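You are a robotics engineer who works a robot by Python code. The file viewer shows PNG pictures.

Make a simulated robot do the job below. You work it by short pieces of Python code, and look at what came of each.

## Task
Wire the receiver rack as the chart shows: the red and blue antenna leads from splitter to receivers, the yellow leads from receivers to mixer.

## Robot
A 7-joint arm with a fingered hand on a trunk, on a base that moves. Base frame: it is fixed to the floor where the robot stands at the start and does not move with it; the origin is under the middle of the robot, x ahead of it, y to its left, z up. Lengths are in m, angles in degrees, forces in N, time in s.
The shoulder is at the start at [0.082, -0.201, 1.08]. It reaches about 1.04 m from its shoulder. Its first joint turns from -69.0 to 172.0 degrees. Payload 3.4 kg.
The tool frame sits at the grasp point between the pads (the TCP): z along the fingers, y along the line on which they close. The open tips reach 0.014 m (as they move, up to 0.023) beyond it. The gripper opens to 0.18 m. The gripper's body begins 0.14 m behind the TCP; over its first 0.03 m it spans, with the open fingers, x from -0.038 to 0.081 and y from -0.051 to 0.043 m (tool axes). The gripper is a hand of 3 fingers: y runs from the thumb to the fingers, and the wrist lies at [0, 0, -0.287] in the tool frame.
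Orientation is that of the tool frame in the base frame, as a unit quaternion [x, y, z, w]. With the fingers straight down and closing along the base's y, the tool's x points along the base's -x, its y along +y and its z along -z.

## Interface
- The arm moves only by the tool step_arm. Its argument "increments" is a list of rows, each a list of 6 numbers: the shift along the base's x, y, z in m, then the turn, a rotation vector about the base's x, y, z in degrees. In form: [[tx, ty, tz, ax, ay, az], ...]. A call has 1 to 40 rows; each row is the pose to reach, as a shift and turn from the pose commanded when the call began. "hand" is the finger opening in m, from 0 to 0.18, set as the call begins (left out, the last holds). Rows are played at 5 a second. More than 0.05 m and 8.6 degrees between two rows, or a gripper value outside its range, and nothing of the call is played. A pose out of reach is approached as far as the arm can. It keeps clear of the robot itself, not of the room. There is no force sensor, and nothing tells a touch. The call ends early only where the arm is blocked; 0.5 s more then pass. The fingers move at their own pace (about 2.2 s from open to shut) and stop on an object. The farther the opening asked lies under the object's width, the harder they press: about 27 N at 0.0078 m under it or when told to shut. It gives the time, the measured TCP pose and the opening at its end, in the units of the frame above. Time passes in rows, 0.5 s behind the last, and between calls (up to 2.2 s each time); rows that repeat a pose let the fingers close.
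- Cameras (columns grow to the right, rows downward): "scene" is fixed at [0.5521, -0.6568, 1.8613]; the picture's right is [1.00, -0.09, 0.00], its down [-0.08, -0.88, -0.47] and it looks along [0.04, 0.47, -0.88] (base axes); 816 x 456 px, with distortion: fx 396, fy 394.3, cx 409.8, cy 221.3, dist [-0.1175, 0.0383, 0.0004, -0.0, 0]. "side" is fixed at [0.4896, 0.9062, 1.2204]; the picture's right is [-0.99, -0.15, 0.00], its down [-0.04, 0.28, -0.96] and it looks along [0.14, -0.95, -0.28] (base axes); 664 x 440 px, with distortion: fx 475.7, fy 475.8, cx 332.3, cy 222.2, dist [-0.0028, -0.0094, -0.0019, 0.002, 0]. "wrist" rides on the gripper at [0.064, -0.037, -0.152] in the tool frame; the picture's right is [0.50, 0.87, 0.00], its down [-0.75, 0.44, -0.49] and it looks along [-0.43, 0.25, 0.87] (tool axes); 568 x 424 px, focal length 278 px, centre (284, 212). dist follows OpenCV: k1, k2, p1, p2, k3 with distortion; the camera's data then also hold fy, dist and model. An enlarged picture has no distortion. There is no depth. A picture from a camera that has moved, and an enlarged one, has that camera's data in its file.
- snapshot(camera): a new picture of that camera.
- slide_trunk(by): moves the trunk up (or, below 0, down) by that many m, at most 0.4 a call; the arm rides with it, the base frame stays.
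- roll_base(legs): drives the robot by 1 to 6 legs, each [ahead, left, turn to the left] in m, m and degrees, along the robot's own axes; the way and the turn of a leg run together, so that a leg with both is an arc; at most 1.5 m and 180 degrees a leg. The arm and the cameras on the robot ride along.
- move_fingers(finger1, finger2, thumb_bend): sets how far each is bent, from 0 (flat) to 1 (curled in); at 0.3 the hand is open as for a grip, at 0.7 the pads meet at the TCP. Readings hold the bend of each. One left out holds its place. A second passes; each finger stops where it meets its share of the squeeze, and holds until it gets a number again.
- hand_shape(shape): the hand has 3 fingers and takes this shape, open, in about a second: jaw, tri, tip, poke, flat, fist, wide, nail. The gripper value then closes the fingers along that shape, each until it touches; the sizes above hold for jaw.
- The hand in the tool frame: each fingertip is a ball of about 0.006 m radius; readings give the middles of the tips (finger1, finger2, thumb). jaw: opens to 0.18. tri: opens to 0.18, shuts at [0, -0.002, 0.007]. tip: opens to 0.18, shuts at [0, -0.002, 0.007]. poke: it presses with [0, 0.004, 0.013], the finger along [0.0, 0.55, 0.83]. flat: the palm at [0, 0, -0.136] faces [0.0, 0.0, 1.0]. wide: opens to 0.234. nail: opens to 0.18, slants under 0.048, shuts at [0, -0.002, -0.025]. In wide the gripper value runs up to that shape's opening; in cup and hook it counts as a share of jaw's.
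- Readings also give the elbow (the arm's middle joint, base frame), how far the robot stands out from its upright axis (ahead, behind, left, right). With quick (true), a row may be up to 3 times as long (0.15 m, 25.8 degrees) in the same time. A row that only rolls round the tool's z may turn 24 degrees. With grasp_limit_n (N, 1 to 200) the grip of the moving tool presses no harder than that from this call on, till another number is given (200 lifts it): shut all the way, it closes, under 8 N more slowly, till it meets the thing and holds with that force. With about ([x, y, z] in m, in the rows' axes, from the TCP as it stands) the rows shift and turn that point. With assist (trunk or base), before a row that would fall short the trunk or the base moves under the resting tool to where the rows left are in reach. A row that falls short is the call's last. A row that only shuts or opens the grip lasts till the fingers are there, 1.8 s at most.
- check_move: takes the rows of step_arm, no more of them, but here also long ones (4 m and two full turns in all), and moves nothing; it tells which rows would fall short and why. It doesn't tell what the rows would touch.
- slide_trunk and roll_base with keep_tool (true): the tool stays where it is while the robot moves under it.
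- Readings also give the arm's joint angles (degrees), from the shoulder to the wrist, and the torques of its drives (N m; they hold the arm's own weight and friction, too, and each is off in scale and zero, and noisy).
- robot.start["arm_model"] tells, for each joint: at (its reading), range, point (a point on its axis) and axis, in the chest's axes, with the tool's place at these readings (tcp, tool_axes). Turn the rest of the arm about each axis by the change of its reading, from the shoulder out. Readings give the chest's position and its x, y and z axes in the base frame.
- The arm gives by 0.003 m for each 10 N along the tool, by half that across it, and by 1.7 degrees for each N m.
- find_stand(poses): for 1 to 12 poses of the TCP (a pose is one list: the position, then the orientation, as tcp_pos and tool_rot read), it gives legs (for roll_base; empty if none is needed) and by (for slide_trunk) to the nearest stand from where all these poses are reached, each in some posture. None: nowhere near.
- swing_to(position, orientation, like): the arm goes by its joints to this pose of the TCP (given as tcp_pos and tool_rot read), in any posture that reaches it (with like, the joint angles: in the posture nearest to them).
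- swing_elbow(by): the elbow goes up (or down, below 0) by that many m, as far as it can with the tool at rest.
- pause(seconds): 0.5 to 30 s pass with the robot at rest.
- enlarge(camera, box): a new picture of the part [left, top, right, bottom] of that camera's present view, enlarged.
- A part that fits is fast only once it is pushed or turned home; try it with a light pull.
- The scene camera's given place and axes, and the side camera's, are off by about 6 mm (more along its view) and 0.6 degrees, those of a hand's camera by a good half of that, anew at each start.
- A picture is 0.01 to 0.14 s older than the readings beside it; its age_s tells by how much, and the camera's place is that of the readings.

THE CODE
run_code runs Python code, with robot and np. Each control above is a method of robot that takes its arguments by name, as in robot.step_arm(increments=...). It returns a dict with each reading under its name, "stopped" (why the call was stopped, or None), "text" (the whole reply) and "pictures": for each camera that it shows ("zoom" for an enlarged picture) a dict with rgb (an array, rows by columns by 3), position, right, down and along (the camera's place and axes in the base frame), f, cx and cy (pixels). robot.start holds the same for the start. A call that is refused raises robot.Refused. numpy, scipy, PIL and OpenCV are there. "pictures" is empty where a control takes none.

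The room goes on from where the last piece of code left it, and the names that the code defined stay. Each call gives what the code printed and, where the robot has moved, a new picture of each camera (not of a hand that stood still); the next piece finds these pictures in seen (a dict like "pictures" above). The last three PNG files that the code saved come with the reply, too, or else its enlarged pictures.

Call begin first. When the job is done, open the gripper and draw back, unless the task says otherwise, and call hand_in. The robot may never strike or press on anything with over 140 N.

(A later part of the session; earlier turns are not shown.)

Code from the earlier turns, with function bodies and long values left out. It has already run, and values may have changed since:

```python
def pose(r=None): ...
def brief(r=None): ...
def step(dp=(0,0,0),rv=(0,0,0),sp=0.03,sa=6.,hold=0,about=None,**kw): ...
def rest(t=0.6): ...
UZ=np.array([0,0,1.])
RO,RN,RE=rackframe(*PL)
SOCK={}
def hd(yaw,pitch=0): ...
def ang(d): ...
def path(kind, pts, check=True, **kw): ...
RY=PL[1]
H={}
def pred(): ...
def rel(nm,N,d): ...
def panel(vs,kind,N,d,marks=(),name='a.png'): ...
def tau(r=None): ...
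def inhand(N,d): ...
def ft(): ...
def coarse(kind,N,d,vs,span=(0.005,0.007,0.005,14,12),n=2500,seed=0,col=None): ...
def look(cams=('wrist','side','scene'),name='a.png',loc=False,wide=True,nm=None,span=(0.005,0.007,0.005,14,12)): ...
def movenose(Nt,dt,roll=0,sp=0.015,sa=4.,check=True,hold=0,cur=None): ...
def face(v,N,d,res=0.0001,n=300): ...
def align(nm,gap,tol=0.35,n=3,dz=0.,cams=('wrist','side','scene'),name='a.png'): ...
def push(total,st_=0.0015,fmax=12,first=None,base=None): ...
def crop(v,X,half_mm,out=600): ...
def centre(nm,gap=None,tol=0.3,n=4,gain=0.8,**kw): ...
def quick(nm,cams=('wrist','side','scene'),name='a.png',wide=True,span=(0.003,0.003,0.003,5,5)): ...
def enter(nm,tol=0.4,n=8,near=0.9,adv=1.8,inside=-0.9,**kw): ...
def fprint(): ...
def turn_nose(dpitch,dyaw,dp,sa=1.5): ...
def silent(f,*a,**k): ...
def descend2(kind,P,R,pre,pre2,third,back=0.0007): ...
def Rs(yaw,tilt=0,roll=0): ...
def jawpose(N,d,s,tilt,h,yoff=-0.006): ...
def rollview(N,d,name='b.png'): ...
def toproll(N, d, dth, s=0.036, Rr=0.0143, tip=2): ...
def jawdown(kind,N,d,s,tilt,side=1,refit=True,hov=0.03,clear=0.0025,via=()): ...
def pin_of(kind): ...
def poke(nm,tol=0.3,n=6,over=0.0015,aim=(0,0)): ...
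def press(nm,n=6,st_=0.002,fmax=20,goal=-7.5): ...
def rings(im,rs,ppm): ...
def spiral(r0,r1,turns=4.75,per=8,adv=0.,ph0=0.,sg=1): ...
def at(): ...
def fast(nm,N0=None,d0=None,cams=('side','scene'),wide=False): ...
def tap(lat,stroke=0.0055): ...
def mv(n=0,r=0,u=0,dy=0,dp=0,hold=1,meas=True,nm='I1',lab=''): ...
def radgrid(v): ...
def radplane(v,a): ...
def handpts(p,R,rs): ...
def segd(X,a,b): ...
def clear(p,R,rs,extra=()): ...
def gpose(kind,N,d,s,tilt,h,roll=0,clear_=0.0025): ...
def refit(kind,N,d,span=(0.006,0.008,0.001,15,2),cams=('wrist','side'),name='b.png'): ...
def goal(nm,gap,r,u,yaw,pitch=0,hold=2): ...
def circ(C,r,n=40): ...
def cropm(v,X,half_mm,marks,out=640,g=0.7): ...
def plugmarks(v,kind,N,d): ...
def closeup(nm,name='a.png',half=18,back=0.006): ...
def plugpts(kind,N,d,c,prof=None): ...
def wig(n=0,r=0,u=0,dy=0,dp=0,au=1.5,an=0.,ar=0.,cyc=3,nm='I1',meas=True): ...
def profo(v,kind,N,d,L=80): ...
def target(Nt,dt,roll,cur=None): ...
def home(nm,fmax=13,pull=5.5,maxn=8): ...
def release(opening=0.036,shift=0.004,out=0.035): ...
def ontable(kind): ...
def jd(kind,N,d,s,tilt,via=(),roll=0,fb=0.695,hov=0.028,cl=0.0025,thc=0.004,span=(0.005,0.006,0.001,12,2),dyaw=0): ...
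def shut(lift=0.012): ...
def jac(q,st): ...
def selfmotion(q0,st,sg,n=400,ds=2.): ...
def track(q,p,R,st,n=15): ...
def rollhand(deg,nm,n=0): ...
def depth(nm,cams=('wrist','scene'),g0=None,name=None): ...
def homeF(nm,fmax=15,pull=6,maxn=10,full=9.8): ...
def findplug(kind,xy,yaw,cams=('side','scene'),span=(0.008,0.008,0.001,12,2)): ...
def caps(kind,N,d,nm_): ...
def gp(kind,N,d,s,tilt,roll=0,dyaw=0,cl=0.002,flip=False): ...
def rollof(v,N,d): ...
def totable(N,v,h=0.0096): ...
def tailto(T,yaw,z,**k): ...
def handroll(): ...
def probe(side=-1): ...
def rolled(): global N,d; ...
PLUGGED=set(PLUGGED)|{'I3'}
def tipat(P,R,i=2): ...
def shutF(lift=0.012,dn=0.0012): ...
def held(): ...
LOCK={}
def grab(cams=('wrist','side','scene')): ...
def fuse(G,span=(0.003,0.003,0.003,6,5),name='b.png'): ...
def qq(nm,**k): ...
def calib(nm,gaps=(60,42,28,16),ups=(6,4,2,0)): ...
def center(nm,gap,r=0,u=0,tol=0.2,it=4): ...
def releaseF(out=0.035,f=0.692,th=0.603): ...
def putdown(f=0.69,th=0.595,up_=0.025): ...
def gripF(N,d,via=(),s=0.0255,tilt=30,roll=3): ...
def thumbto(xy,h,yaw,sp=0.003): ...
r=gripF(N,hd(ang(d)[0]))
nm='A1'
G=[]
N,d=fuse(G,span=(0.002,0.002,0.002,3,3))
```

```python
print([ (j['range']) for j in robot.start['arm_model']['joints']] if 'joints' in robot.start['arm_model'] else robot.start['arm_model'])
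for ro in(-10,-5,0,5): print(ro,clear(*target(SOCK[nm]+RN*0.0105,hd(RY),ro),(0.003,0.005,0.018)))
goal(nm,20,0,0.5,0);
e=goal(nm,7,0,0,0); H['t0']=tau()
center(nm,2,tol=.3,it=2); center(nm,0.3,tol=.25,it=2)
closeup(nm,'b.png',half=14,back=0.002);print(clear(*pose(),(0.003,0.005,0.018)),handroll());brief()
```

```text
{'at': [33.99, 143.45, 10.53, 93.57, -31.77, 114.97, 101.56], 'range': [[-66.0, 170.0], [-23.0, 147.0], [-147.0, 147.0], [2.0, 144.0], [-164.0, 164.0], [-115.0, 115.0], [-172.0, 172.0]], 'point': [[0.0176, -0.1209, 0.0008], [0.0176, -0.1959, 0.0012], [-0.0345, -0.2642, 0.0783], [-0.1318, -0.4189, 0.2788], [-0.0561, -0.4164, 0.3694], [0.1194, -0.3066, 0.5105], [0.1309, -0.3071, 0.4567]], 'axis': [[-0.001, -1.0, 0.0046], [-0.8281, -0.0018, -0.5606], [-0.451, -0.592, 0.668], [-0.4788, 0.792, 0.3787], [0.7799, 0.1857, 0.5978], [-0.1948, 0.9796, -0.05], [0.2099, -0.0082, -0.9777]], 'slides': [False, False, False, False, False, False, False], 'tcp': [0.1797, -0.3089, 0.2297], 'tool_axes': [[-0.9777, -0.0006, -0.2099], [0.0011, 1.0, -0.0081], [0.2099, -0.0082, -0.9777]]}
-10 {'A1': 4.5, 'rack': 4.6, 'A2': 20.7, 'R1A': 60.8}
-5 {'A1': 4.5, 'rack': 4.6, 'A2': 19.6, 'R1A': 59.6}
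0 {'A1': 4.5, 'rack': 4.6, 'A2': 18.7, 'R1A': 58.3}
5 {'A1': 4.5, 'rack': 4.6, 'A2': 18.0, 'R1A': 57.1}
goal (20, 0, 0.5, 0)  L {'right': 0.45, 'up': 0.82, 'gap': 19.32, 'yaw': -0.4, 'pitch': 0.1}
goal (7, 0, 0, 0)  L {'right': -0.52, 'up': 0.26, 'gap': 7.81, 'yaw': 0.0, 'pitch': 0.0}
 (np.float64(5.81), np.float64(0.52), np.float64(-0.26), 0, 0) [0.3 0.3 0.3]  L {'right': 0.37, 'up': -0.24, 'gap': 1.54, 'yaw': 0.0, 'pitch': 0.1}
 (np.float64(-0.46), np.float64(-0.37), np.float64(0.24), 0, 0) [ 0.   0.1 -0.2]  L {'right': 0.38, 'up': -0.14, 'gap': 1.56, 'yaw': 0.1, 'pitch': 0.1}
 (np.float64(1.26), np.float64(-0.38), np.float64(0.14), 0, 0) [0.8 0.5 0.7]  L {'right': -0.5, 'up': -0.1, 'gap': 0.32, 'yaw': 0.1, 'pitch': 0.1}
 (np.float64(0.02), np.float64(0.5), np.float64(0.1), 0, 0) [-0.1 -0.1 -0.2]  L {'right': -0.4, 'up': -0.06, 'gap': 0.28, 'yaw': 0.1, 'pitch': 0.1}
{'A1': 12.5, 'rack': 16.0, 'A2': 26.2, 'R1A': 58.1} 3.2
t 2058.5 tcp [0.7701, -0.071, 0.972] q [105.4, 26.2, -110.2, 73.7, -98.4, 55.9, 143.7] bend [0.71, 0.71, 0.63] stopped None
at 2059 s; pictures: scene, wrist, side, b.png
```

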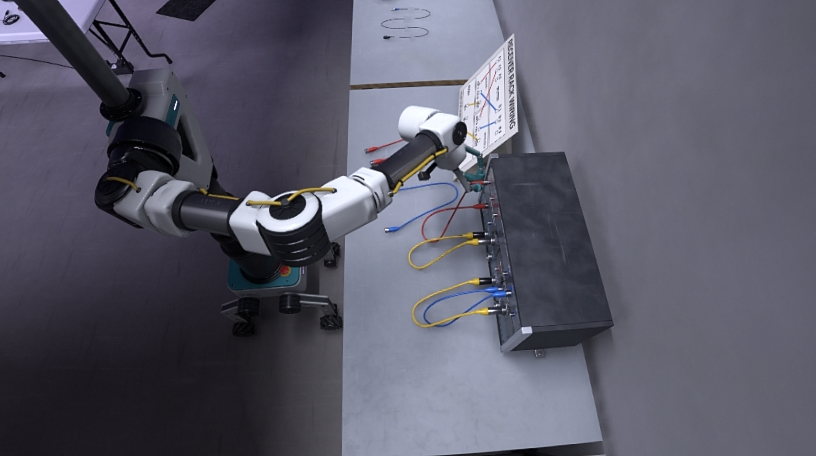

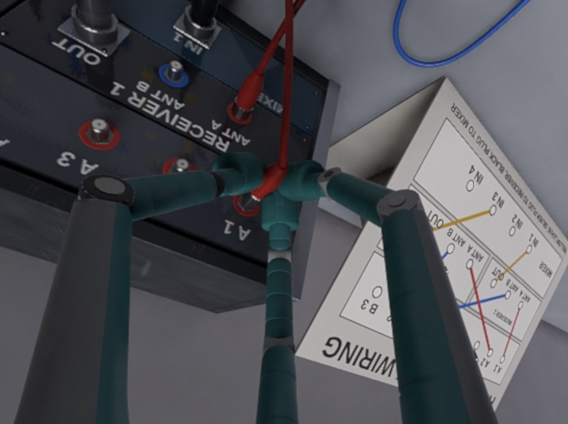

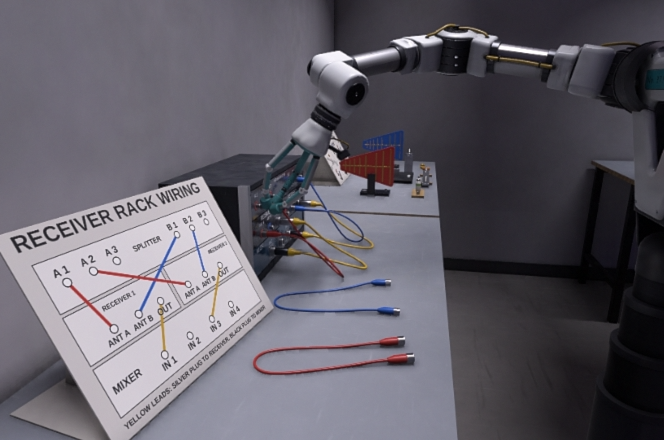

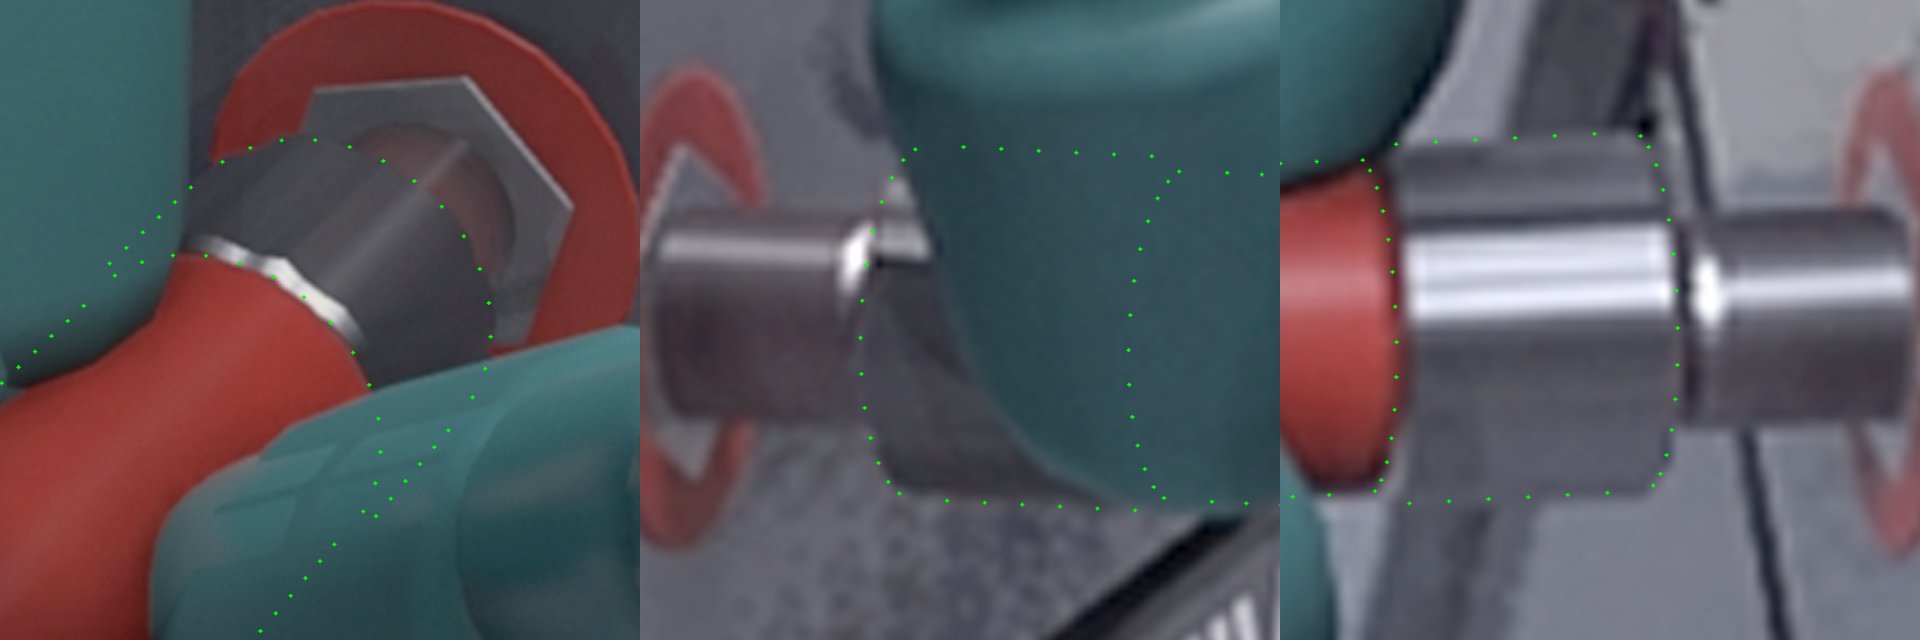

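```python
mv(n=0.8,r=0.3,nm=nm)
for i in range(3):
    e=mv(n=1.5,nm=nm)
    if silent(fprint)[0]>7: break
closeup(nm,'b.png',half=14,back=0.002)
```

```text
(0.8, 0.3, 0, 0, 0) [0.  0.2 0. ]  L {'right': -0.46, 'up': -0.04, 'gap': 0.3, 'yaw': 0.1, 'pitch': 0.1}
 (1.5, 0, 0, 0, 0) [1.6 1.  0.3]  L {'right': -0.43, 'up': 0.04, 'gap': -1.37, 'yaw': 0.0, 'pitch': 0.0}
 (1.5, 0, 0, 0, 0) [1.9 0.5 0.7]  L {'right': -0.63, 'up': -0.23, 'gap': -2.28, 'yaw': 0.0, 'pitch': 0.1}
 (1.5, 0, 0, 0, 0) [3.8 0.1 0.5]  L {'right': -0.52, 'up': 0.22, 'gap': -3.73, 'yaw': 0.0, 'pitch': -0.0}
at 2064 s; pictures: scene, wrist, side, b.png
```

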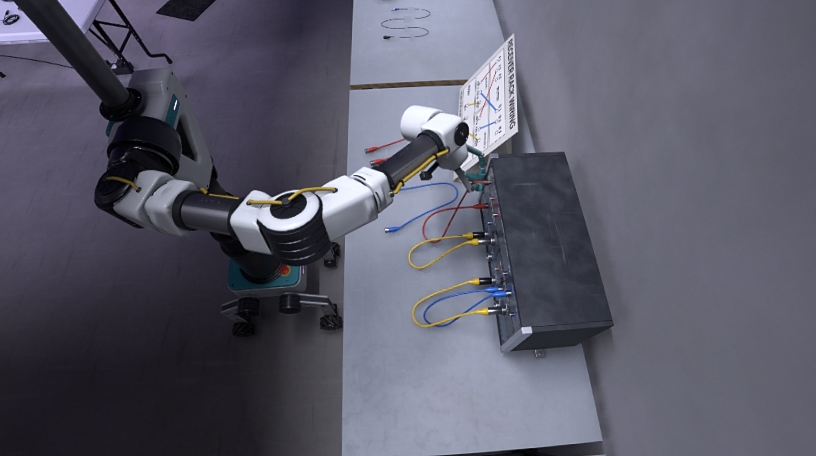

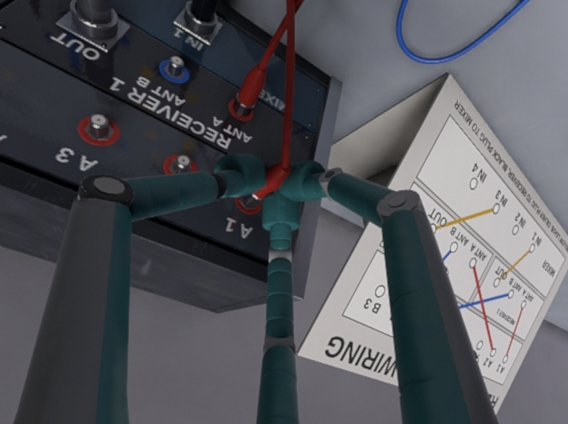

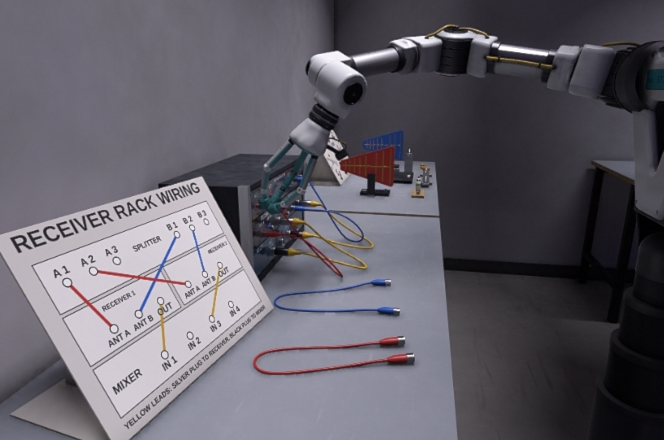

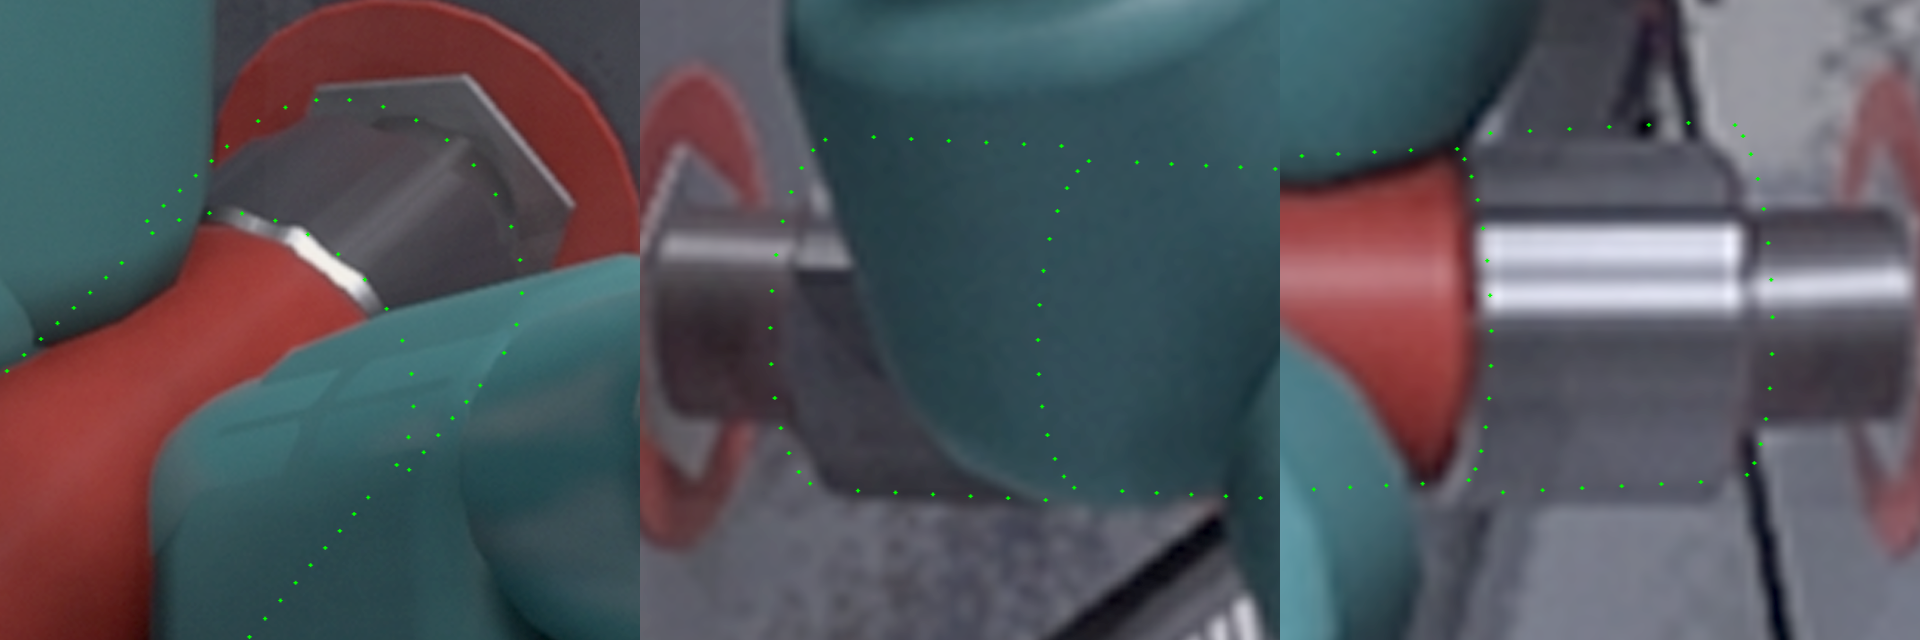

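```python
LOCK['on']=False
mv(n=0.5,r=0.3,nm=nm,meas=False)
ok=homeF(nm,fmax=15.5,full=9.5);print(ok)
```

```text
(0.5, 0.3, 0, 0, 0) [ 3.5 -0.6  0.4]
 (2, 0, 0, 0, 0) [ 4.9 -0.6 -0.1]
 (2, 0, 0, 0, 0) [7.6 0.  0.5]
 (2, 0, 0, 0, 0) [9.4 0.5 0.8]
 (2, 0, 0, 0, 0) [11.6  0.9  1. ]
 (2, 0, 0, 0, 0) [9.5 1.  1. ]
 (2, 0, 0, 0, 0) [11.9  1.5  1.6]
 (2, 0, 0, 0, 0) [14.5  2.3  1.9]
 (2, 0, 0, 0, 0) [18.8  3.3  4.2]
pressed depth 10.19 {'rack': 2.1, 'A1': 3.3, 'A2': 15.4, 'A3': 58.4}
 (np.float64(-7.837245598709525), 0, 0, 0, 0) [ 2.5 -1.8  1.5]
 (-0.9, 0, 0, 0, 0) [ 1.5 -1.6  1.3]
 (-0.9, 0, 0, 0, 0) [-0.9 -1.6  1.7]
 (-0.9, 0, 0, 0, 0) [-3.3 -2.8  0.7]
 (-0.9, 0, 0, 0, 0) [-4.9 -2.9  0.7]
 (-0.9, 0, 0, 0, 0) [-6.1 -3.2  0.6]
pulled depth 9.93 HOLDS
 (np.float64(2.7811973531123044), 0, 0, 0, 0) [-2.5 -2.   1. ]
True
at 2076 s; pictures: scene, wrist, side, b.png
```

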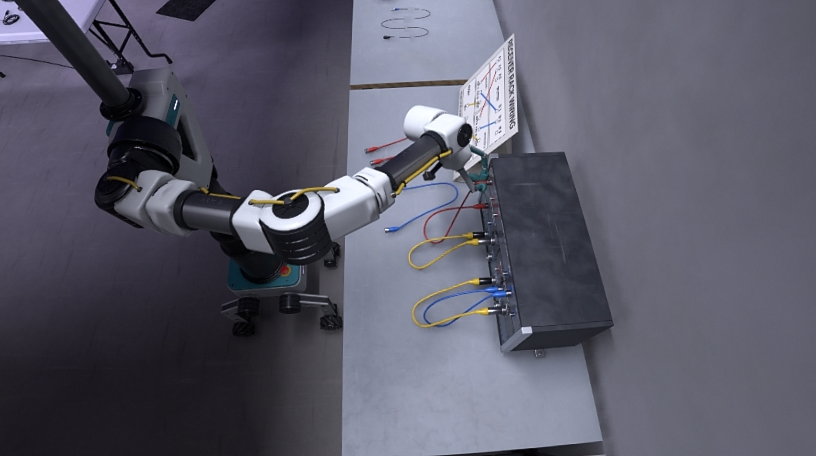

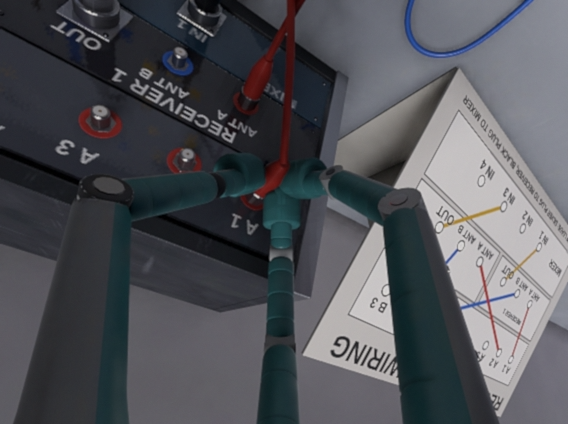

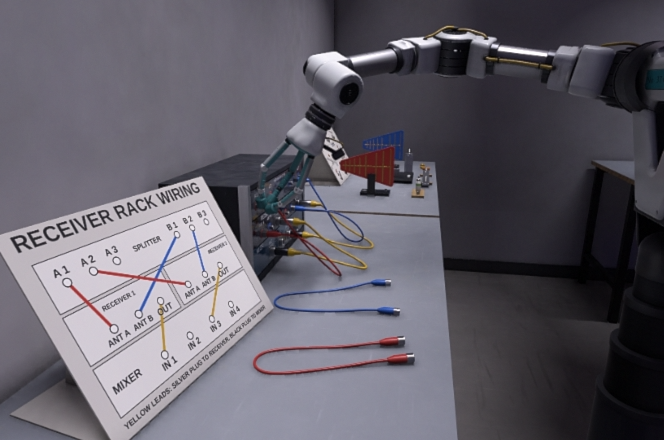

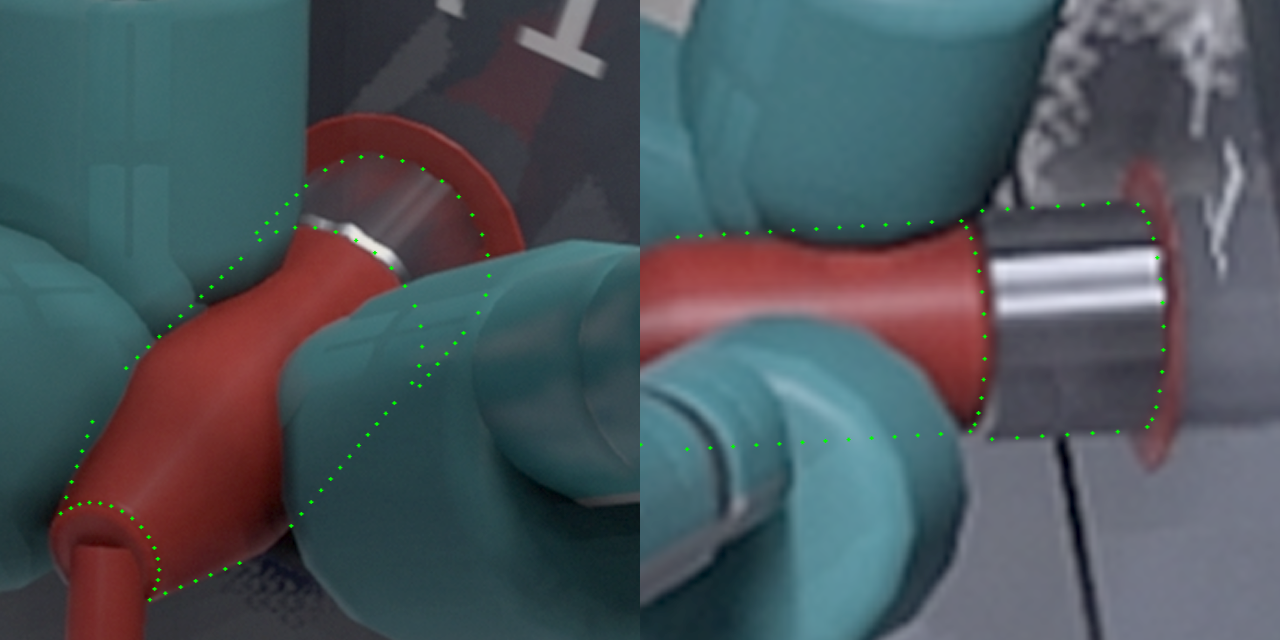

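```python
mv(n=1.0,r=-0.6,nm=nm,meas=False)
releaseF()
print(depth(nm,cams=('side','scene'),name='b.png'),fast(nm));PLUGGED.add('A1')
```

```text
(1.0, -0.6, 0, 0, 0) [ 0.8 -0.9  1.5]
  t 2077.8 [0.69, 0.69, 0.6] [[8.2, 3.7, 8.7], [-7.9, 4.6, 7.2], [-0.1, -24.2, 6.3]] pair 29.2 h [180.8 190.6 185.6]
   F(back,right,up) [-0.8 -1.3  0. ] [[0.0082, 0.0037, 0.0087], [-0.0001, -0.0242, 0.0063]]
   F(back,right,up) [-0.1  0.1  0.4] [[0.0091, 0.0051, 0.0054], [-0.0001, -0.0242, 0.0063]]
   F(back,right,up) [-0.8 -0.3 -0.4] [[0.0083, 0.005, 0.0072], [-0.0002, -0.0284, 0.0082]]
10.18 {'right': np.float64(0.0), 'up': np.float64(-0.4), 'gap': np.float64(-10.12), 'yaw': np.float64(1.2), 'pitch': np.float64(0.6), 'inl': 93}
at 2081 s; pictures: scene, wrist, side, b.png
```

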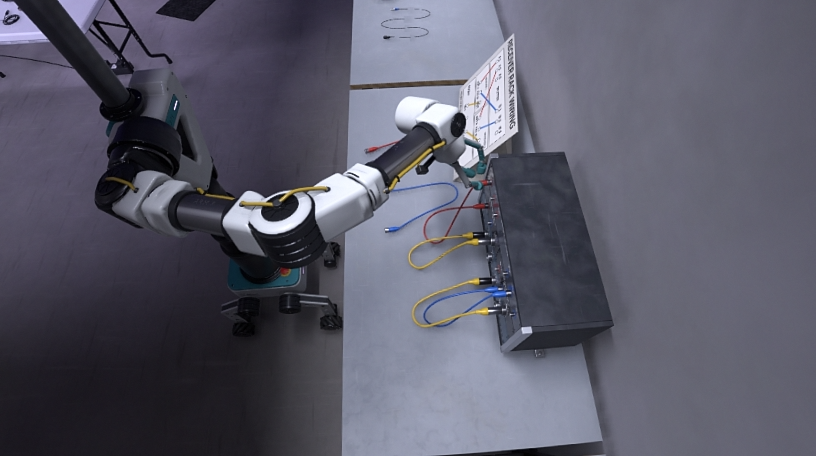

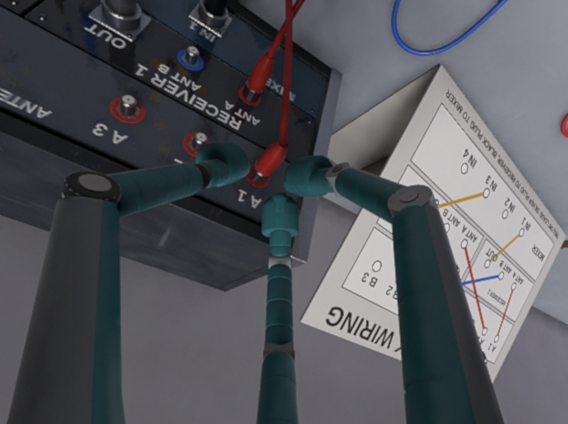

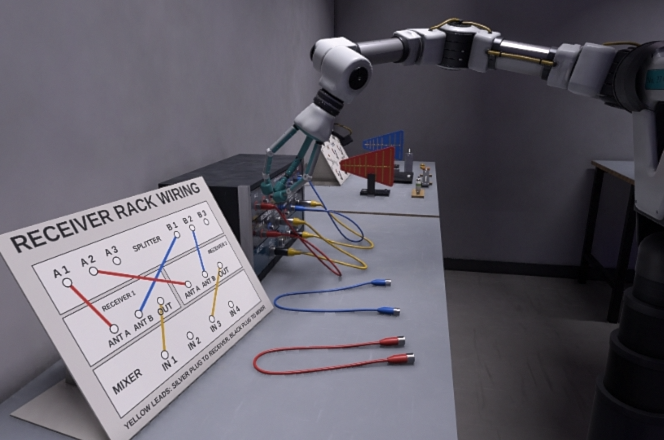

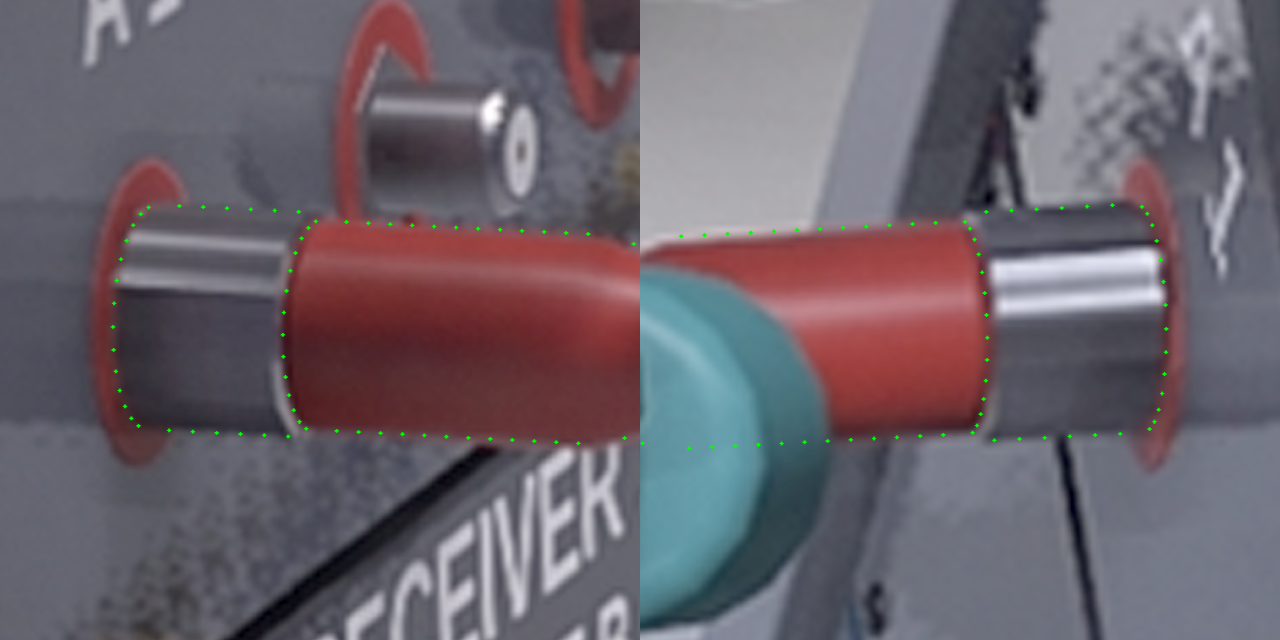

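```python
step([-0.045,0,0.02],sp=0.012)
path('0',[([0.62,-0.07,1.0],Rs(20,28,0)),([0.55,-0.06,0.98],Rs(100,20,0))]);rest();brief()
N,d,vs=findplug('F',(0.51,-0.11),203,cams=('side','wrist'),span=(0.012,0.012,0.001,15,2));panel(vs,'F',N,d,[],'b.png');print(N,ang(d))
```

```text
t 2087.5 tcp [0.5517, -0.0589, 0.9794] q [100.5, 41.2, -101.5, 88.5, -67.4, 72.6, 32.8] bend [0.69, 0.69, 0.6] stopped None
fit N [ 0.5117 -0.1094  0.787 ] yaw,pitch [-174.5    0.3] sd [0.07 0.06 0.09 0.13 0.2 ] n [57, 46] inl 87
[ 0.5117 -0.1094  0.787 ] (np.float64(-174.49723117708496), np.float64(0.33837031497426584))
at 2088 s; pictures: scene, wrist, side, b.png
```

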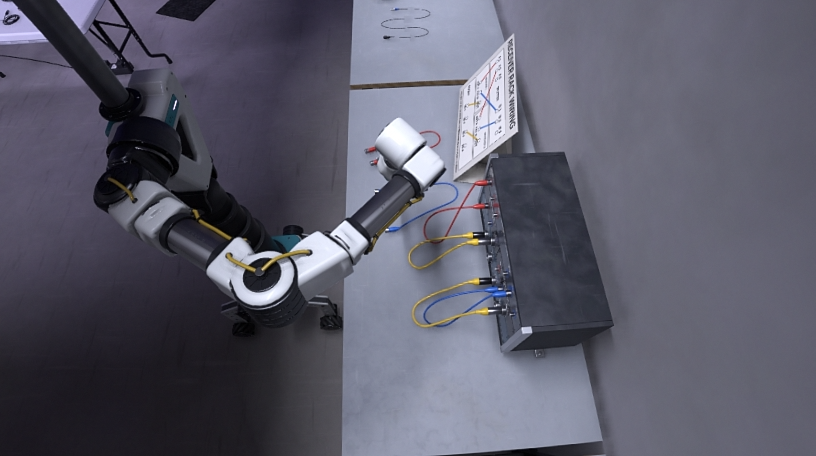

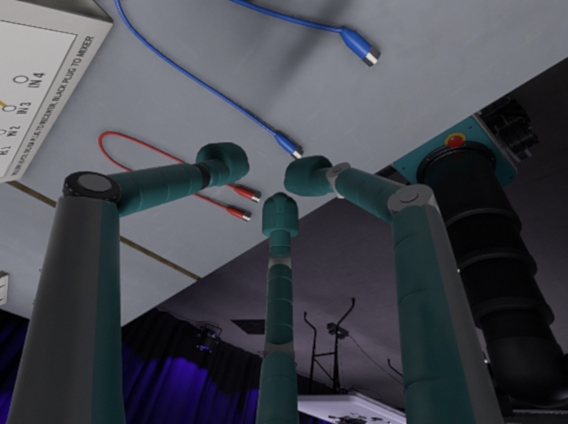

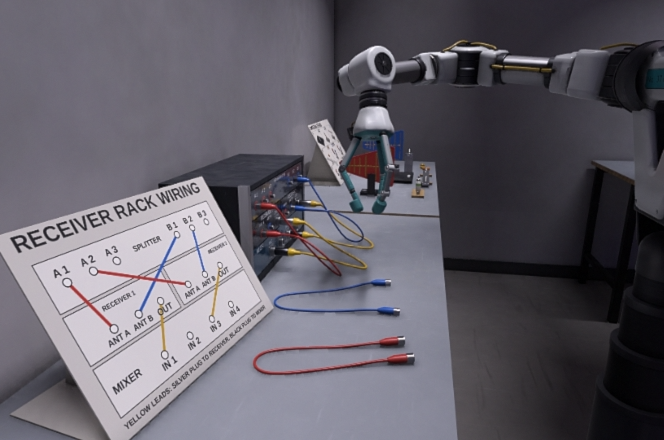

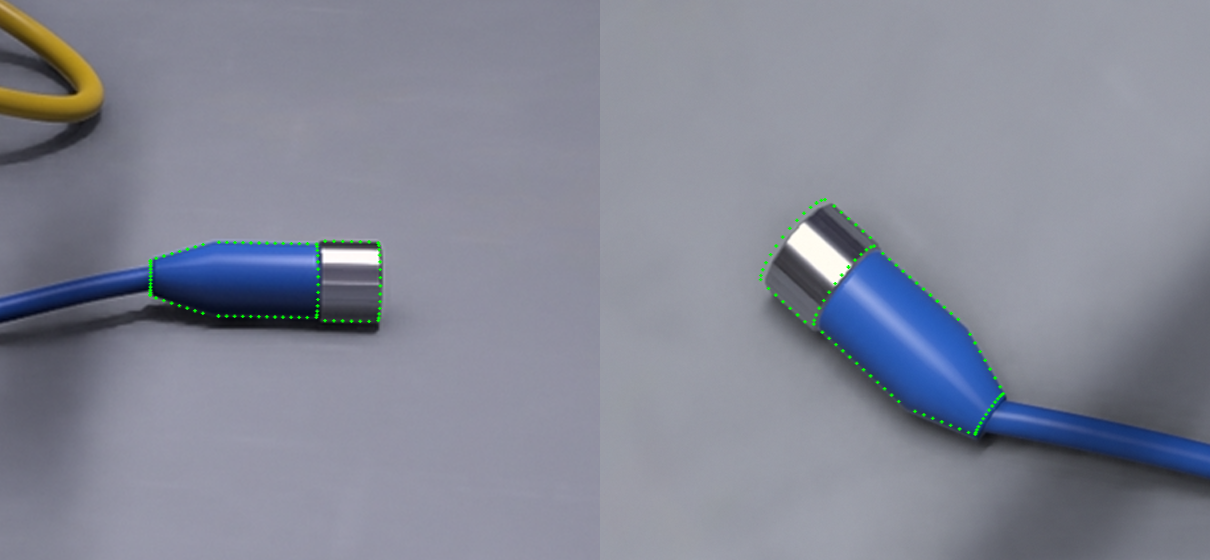

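```python
r=gripF(N,hd(ang(d)[0]),via=[([0.53,-0.09,0.92],Rs(170,25,0))]);print(r);held()
```

```text
t 2093.6 tcp [0.5419, -0.1186, 0.8258] q [85.0, 18.3, -106.3, 49.3, -73.1, 99.6, -64.6] bend [0.7, 0.7, 0.6] stopped None
fit N [ 0.5142 -0.1081  0.7885] yaw,pitch [-174.7   -1. ] sd [0.5  0.13 0.37 0.13 0.29] n [76] inl 78
down 4.8 F [ 0.3 -0.3  3.8] tips h [ 6.  13.5  8.8]
fit N [ 0.5139 -0.1069  0.788 ] yaw,pitch [-174.7   -0. ] sd [0.58 0.15 0.32 0.15 0.26] n [68] inl 70
  tips (s,left,up) f1 [26.1, 14.7, -0.8] f2 [18.7, 16.8, 4.7] th [25.9, -15.1, 0.4] rel tilt 30.1 t 2102.1
  t 2102.1 [0.71, 0.69, 0.6] [[1.3, 0.5, 9.2], [-7.8, 2.9, 8.3], [-0.1, -29.2, 7.0]] pair 29.8 h [ 7.2 12.7  8.4]
  t 2103.8 [0.71, 0.7, 0.62] [[2.4, 1.2, 6.4], [-4.7, 0.4, 7.4], [0.4, -19.2, 4.9]] pair 20.6 h [6.8 9.5 8.2]
fit N [ 0.511  -0.1115  0.7973] yaw,pitch [-178.6    0.2] sd [0.07 0.09 0.1  0.16 0.23] n [23, 23] inl 39
  tips (s,left,up) f1 [31.1, 9.3, 3.0] f2 [24.4, 8.9, 5.6] th [28.7, -11.0, 4.3] rel tilt 29.7 t 2106.4
  t 2106.4 [0.71, 0.7, 0.62] [[2.4, 1.2, 6.4], [-4.7, 0.4, 7.4], [0.4, -19.2, 4.9]] pair 20.6 h [20.1 22.8 21.4]
(array([ 0.511 , -0.1115,  0.7973]), array([-0.9997, -0.0243,  0.0038]))
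   pair 20.0 t
at 2106 s; pictures: scene, wrist, side, b.png, a.png
```

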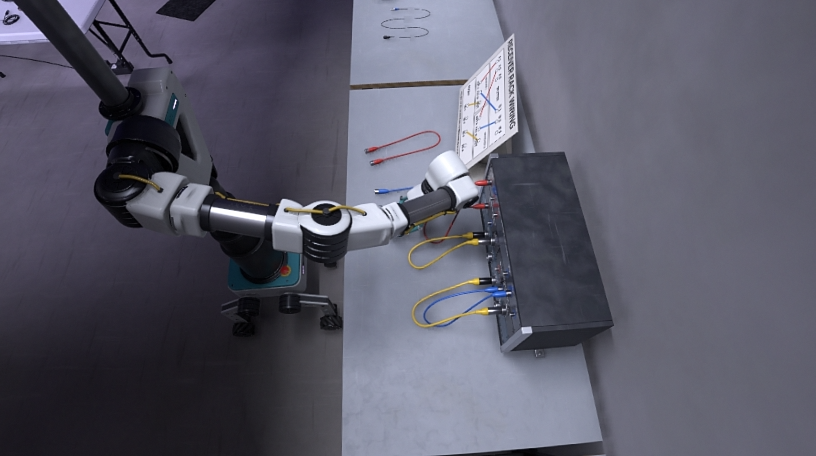

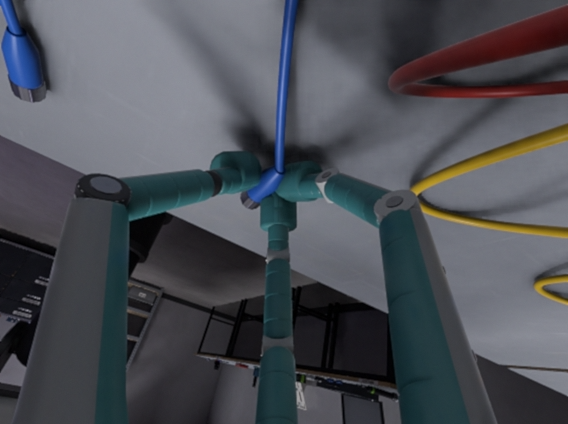

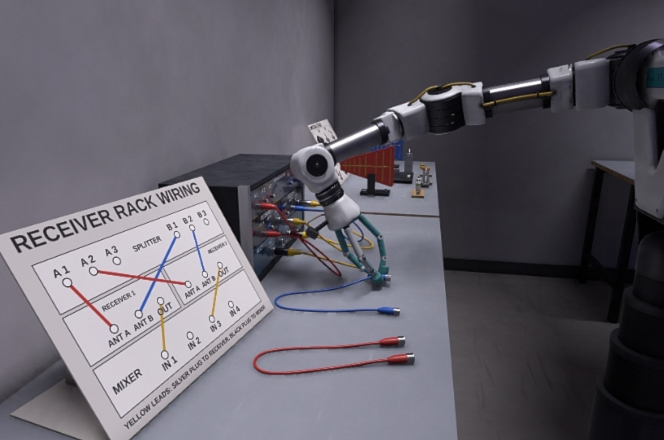

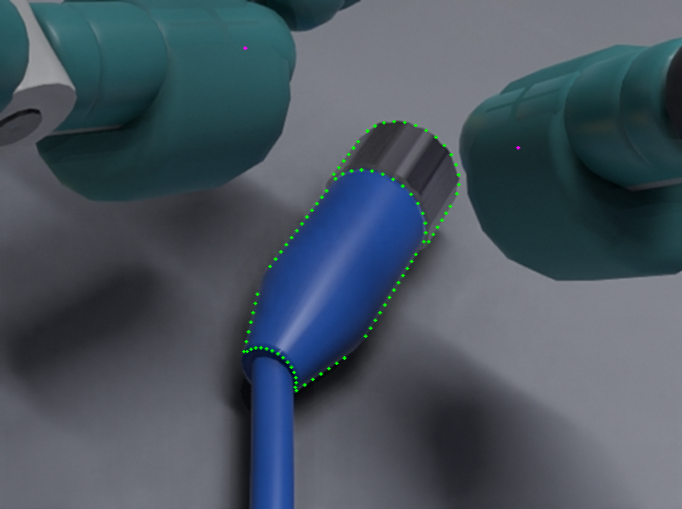

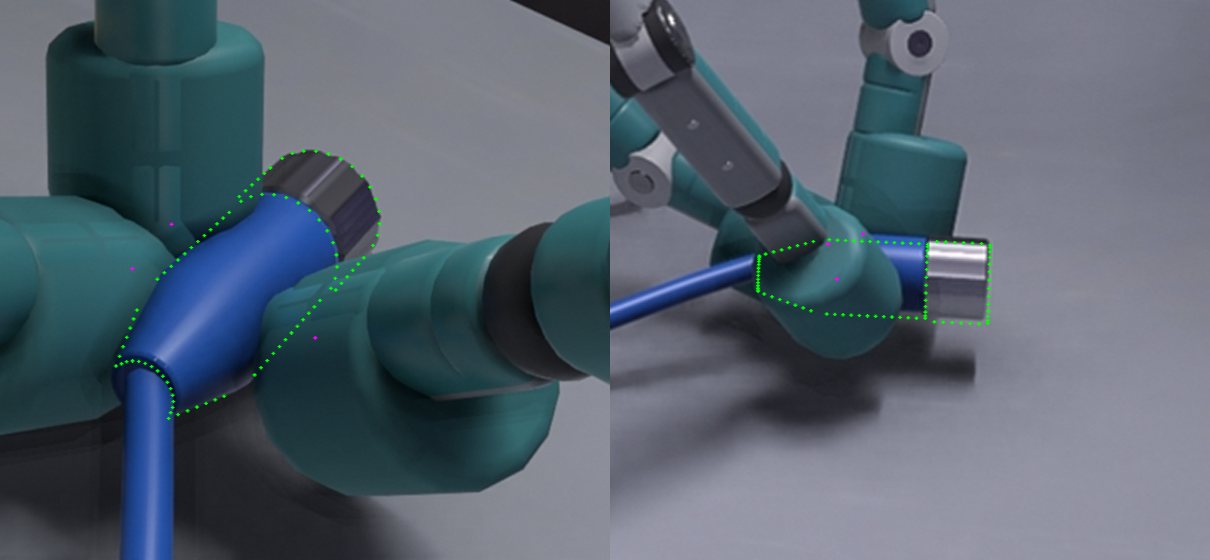

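```python
tailto((0.56,-0.10),182,0.87,sp=0.012,sa=5);held()
tailto((0.58,-0.10),160,1.0,sp=0.012,sa=5);held()
tailto((0.59,-0.12),80,1.01,sp=0.012,sa=5);held();rest();brief()
```

```text
pair 20.0 t 
   pair 20.0 t 
   pair 20.0 t 
t 2117.3 tcp [0.5844, -0.1064, 1.0203] q [98.8, 49.7, -98.4, 85.7, -60.8, 69.8, 37.6] bend [0.71, 0.7, 0.62] stopped None
at 2117 s; pictures: scene, wrist, side
```

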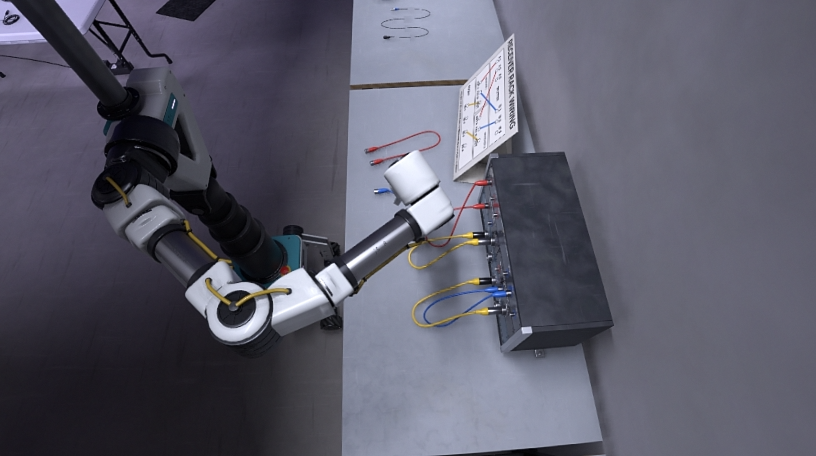

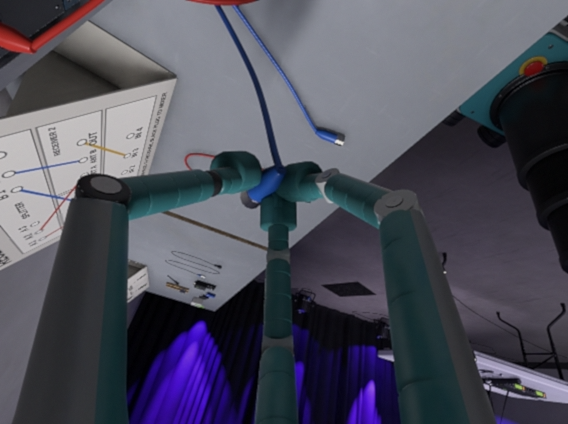

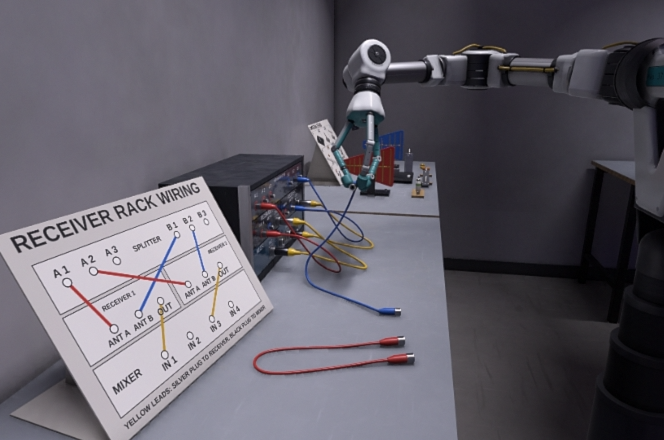

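```python
tailto((0.51,-0.24),25,0.99,sp=0.012,sa=5);held()
tailto((0.50,-0.36),0,0.97,sp=0.010,sa=5);held();rest();brief()
```

```text
pair 20.0 t 
   pair 20.0 t 
t 2125.4 tcp [0.5108, -0.3507, 0.9774] q [104.0, 87.0, -100.9, 119.3, -102.2, 63.3, 122.4] bend [0.71, 0.7, 0.62] stopped None
at 2125 s; pictures: scene, wrist, side
```

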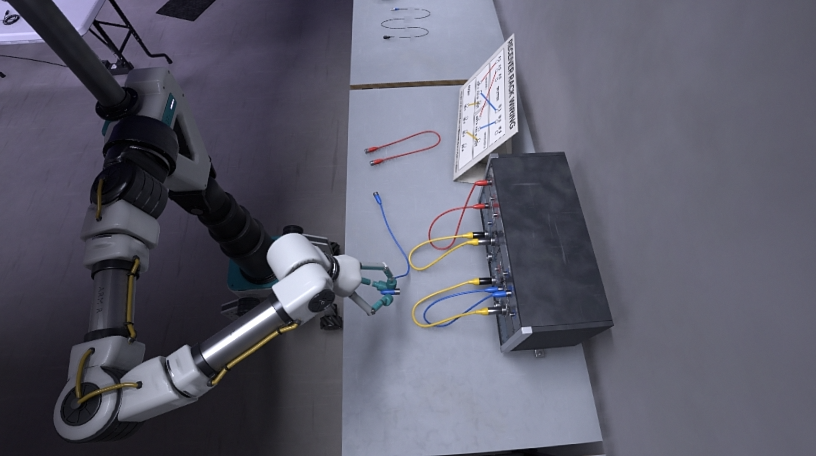

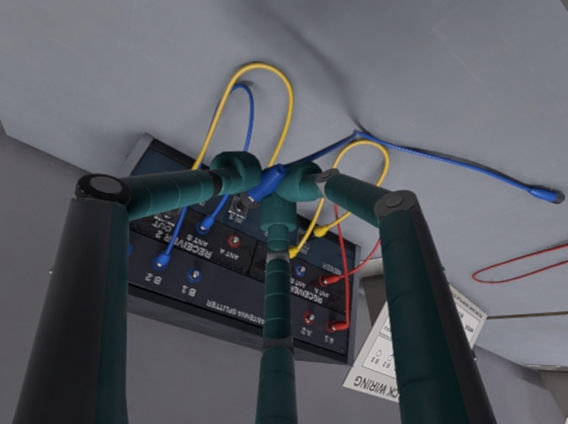

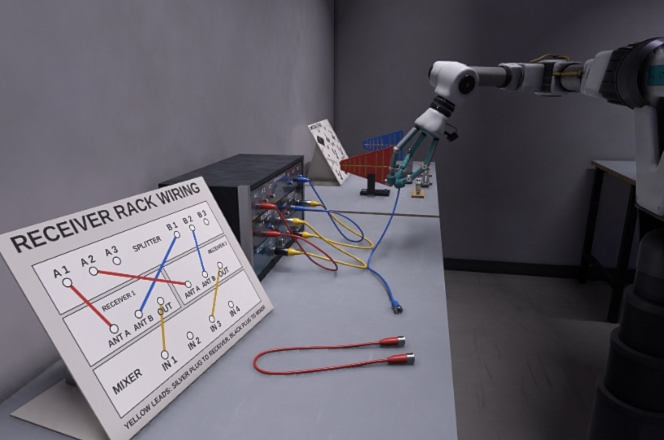

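```python
tailto((0.52,-0.50),5,0.985,sp=0.010,sa=5);held();brief()
tailto((0.60,-0.40),5,0.985,sp=0.012,sa=5);held()
tailto((0.62,-0.24),0,0.985,sp=0.012,sa=5);held();rest();brief()
```

```text
pair 20.0 t 
t 2129.8 tcp [0.5312, -0.492, 0.995] q [100.8, 94.0, -97.3, 99.5, -86.1, 61.2, 86.4] bend [0.71, 0.7, 0.62] stopped None
   pair 20.0 t 
   pair 20.0 t 
t 2137.2 tcp [0.6311, -0.2328, 0.9955] q [98.3, 59.8, -95.2, 103.7, -105.3, 65.0, 134.3] bend [0.71, 0.7, 0.63] stopped None
at 2137 s; pictures: scene, wrist, side
```

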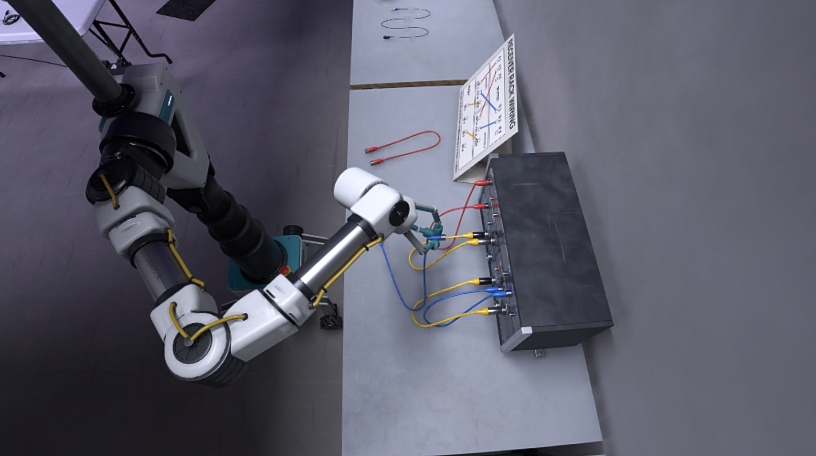

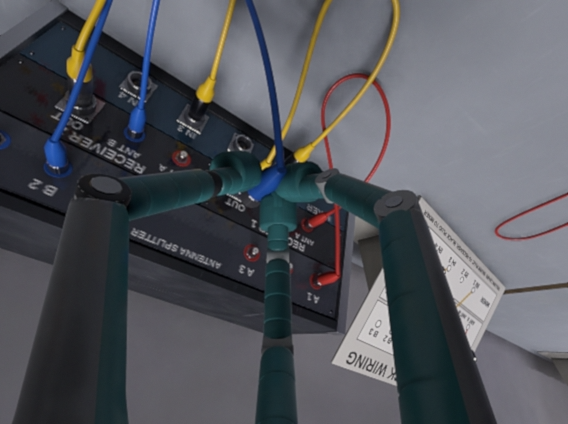

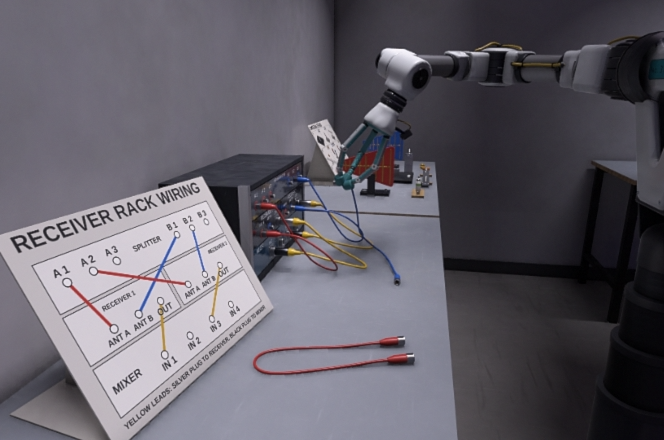

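```python
nm='R1B';print(handroll())
for ro in(-15,-10,-5,0,5,10): print(ro,clear(*target(SOCK[nm]+RN*0.0105,hd(RY),ro),(0.003,0.005,0.018)),clear(*target(SOCK[nm]+RN*0.0105,hd(RY),ro),(0.009,0.009,0.028)))
tailto((0.66,-0.170),RY,0.95,sp=0.010,sa=5);held()
LOCK['on']=False
G=[]
for g,u in zip((80,62,46),(45,25,10)):
    N,d=pred();step(SOCK[nm]-RN*g*1e-3+UZ*u*1e-3-N,sp=0.006,hold=1);G.append(grab())
H['G']=G;N,d=fuse(G,span=(0.003,0.002,0.002,3,3));print(rel(nm,N,d));held()
```

```text
3.0
-15 {'R1B': 5.8, 'rack': 6.9, 'A2': 9.7, 'R1O': 15.5} {'rack': 4.0, 'R1B': 6.2, 'R1O': 7.8, 'A2': 9.0}
-10 {'R1B': 5.8, 'A2': 6.1, 'rack': 6.9, 'R1O': 13.8} {'rack': 4.0, 'A2': 5.1, 'R1O': 5.3, 'R1B': 6.2}
-5 {'A2': 4.9, 'R1B': 5.8, 'rack': 6.9, 'R1O': 11.9} {'A2': 2.8, 'R1O': 3.0, 'rack': 4.0, 'R1B': 6.2}
0 {'A2': 5.7, 'R1B': 5.8, 'rack': 6.9, 'R1O': 9.6} {'R1O': 1.0, 'A2': 3.3, 'rack': 4.0, 'R1B': 6.2}
5 {'R1B': 5.8, 'rack': 6.9, 'R1O': 6.9, 'A2': 8.6} {'R1O': -1.3, 'rack': 4.0, 'R1B': 6.2, 'A2': 6.4}
10 {'R1O': 3.9, 'R1B': 5.8, 'rack': 6.9, 'A2': 13.0} {'R1O': -4.1, 'rack': 4.0, 'R1B': 6.2, 'A2': 10.6}
   pair 20.0 t 
fit N [ 0.7481 -0.165   0.9006] yaw,pitch [-3.6 -2.1] sd [0.03 0.05 0.05 0.1  0.11] n [21, 11, 37, 22, 13, 24, 25, 15, 32] inl 168
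  tips (s,left,up) f1 [29.4, 11.1, 1.1] f2 [22.8, 10.7, 4.0] th [26.8, -9.2, 2.4] rel tilt 31.6 t 2146.6
{'right': np.float64(1.61), 'up': np.float64(11.46), 'gap': np.float64(48.67), 'yaw': np.float64(-1.2), 'pitch': np.float64(-2.1)}
   pair 20.0 t
at 2147 s; pictures: scene, wrist, side, b.png
```

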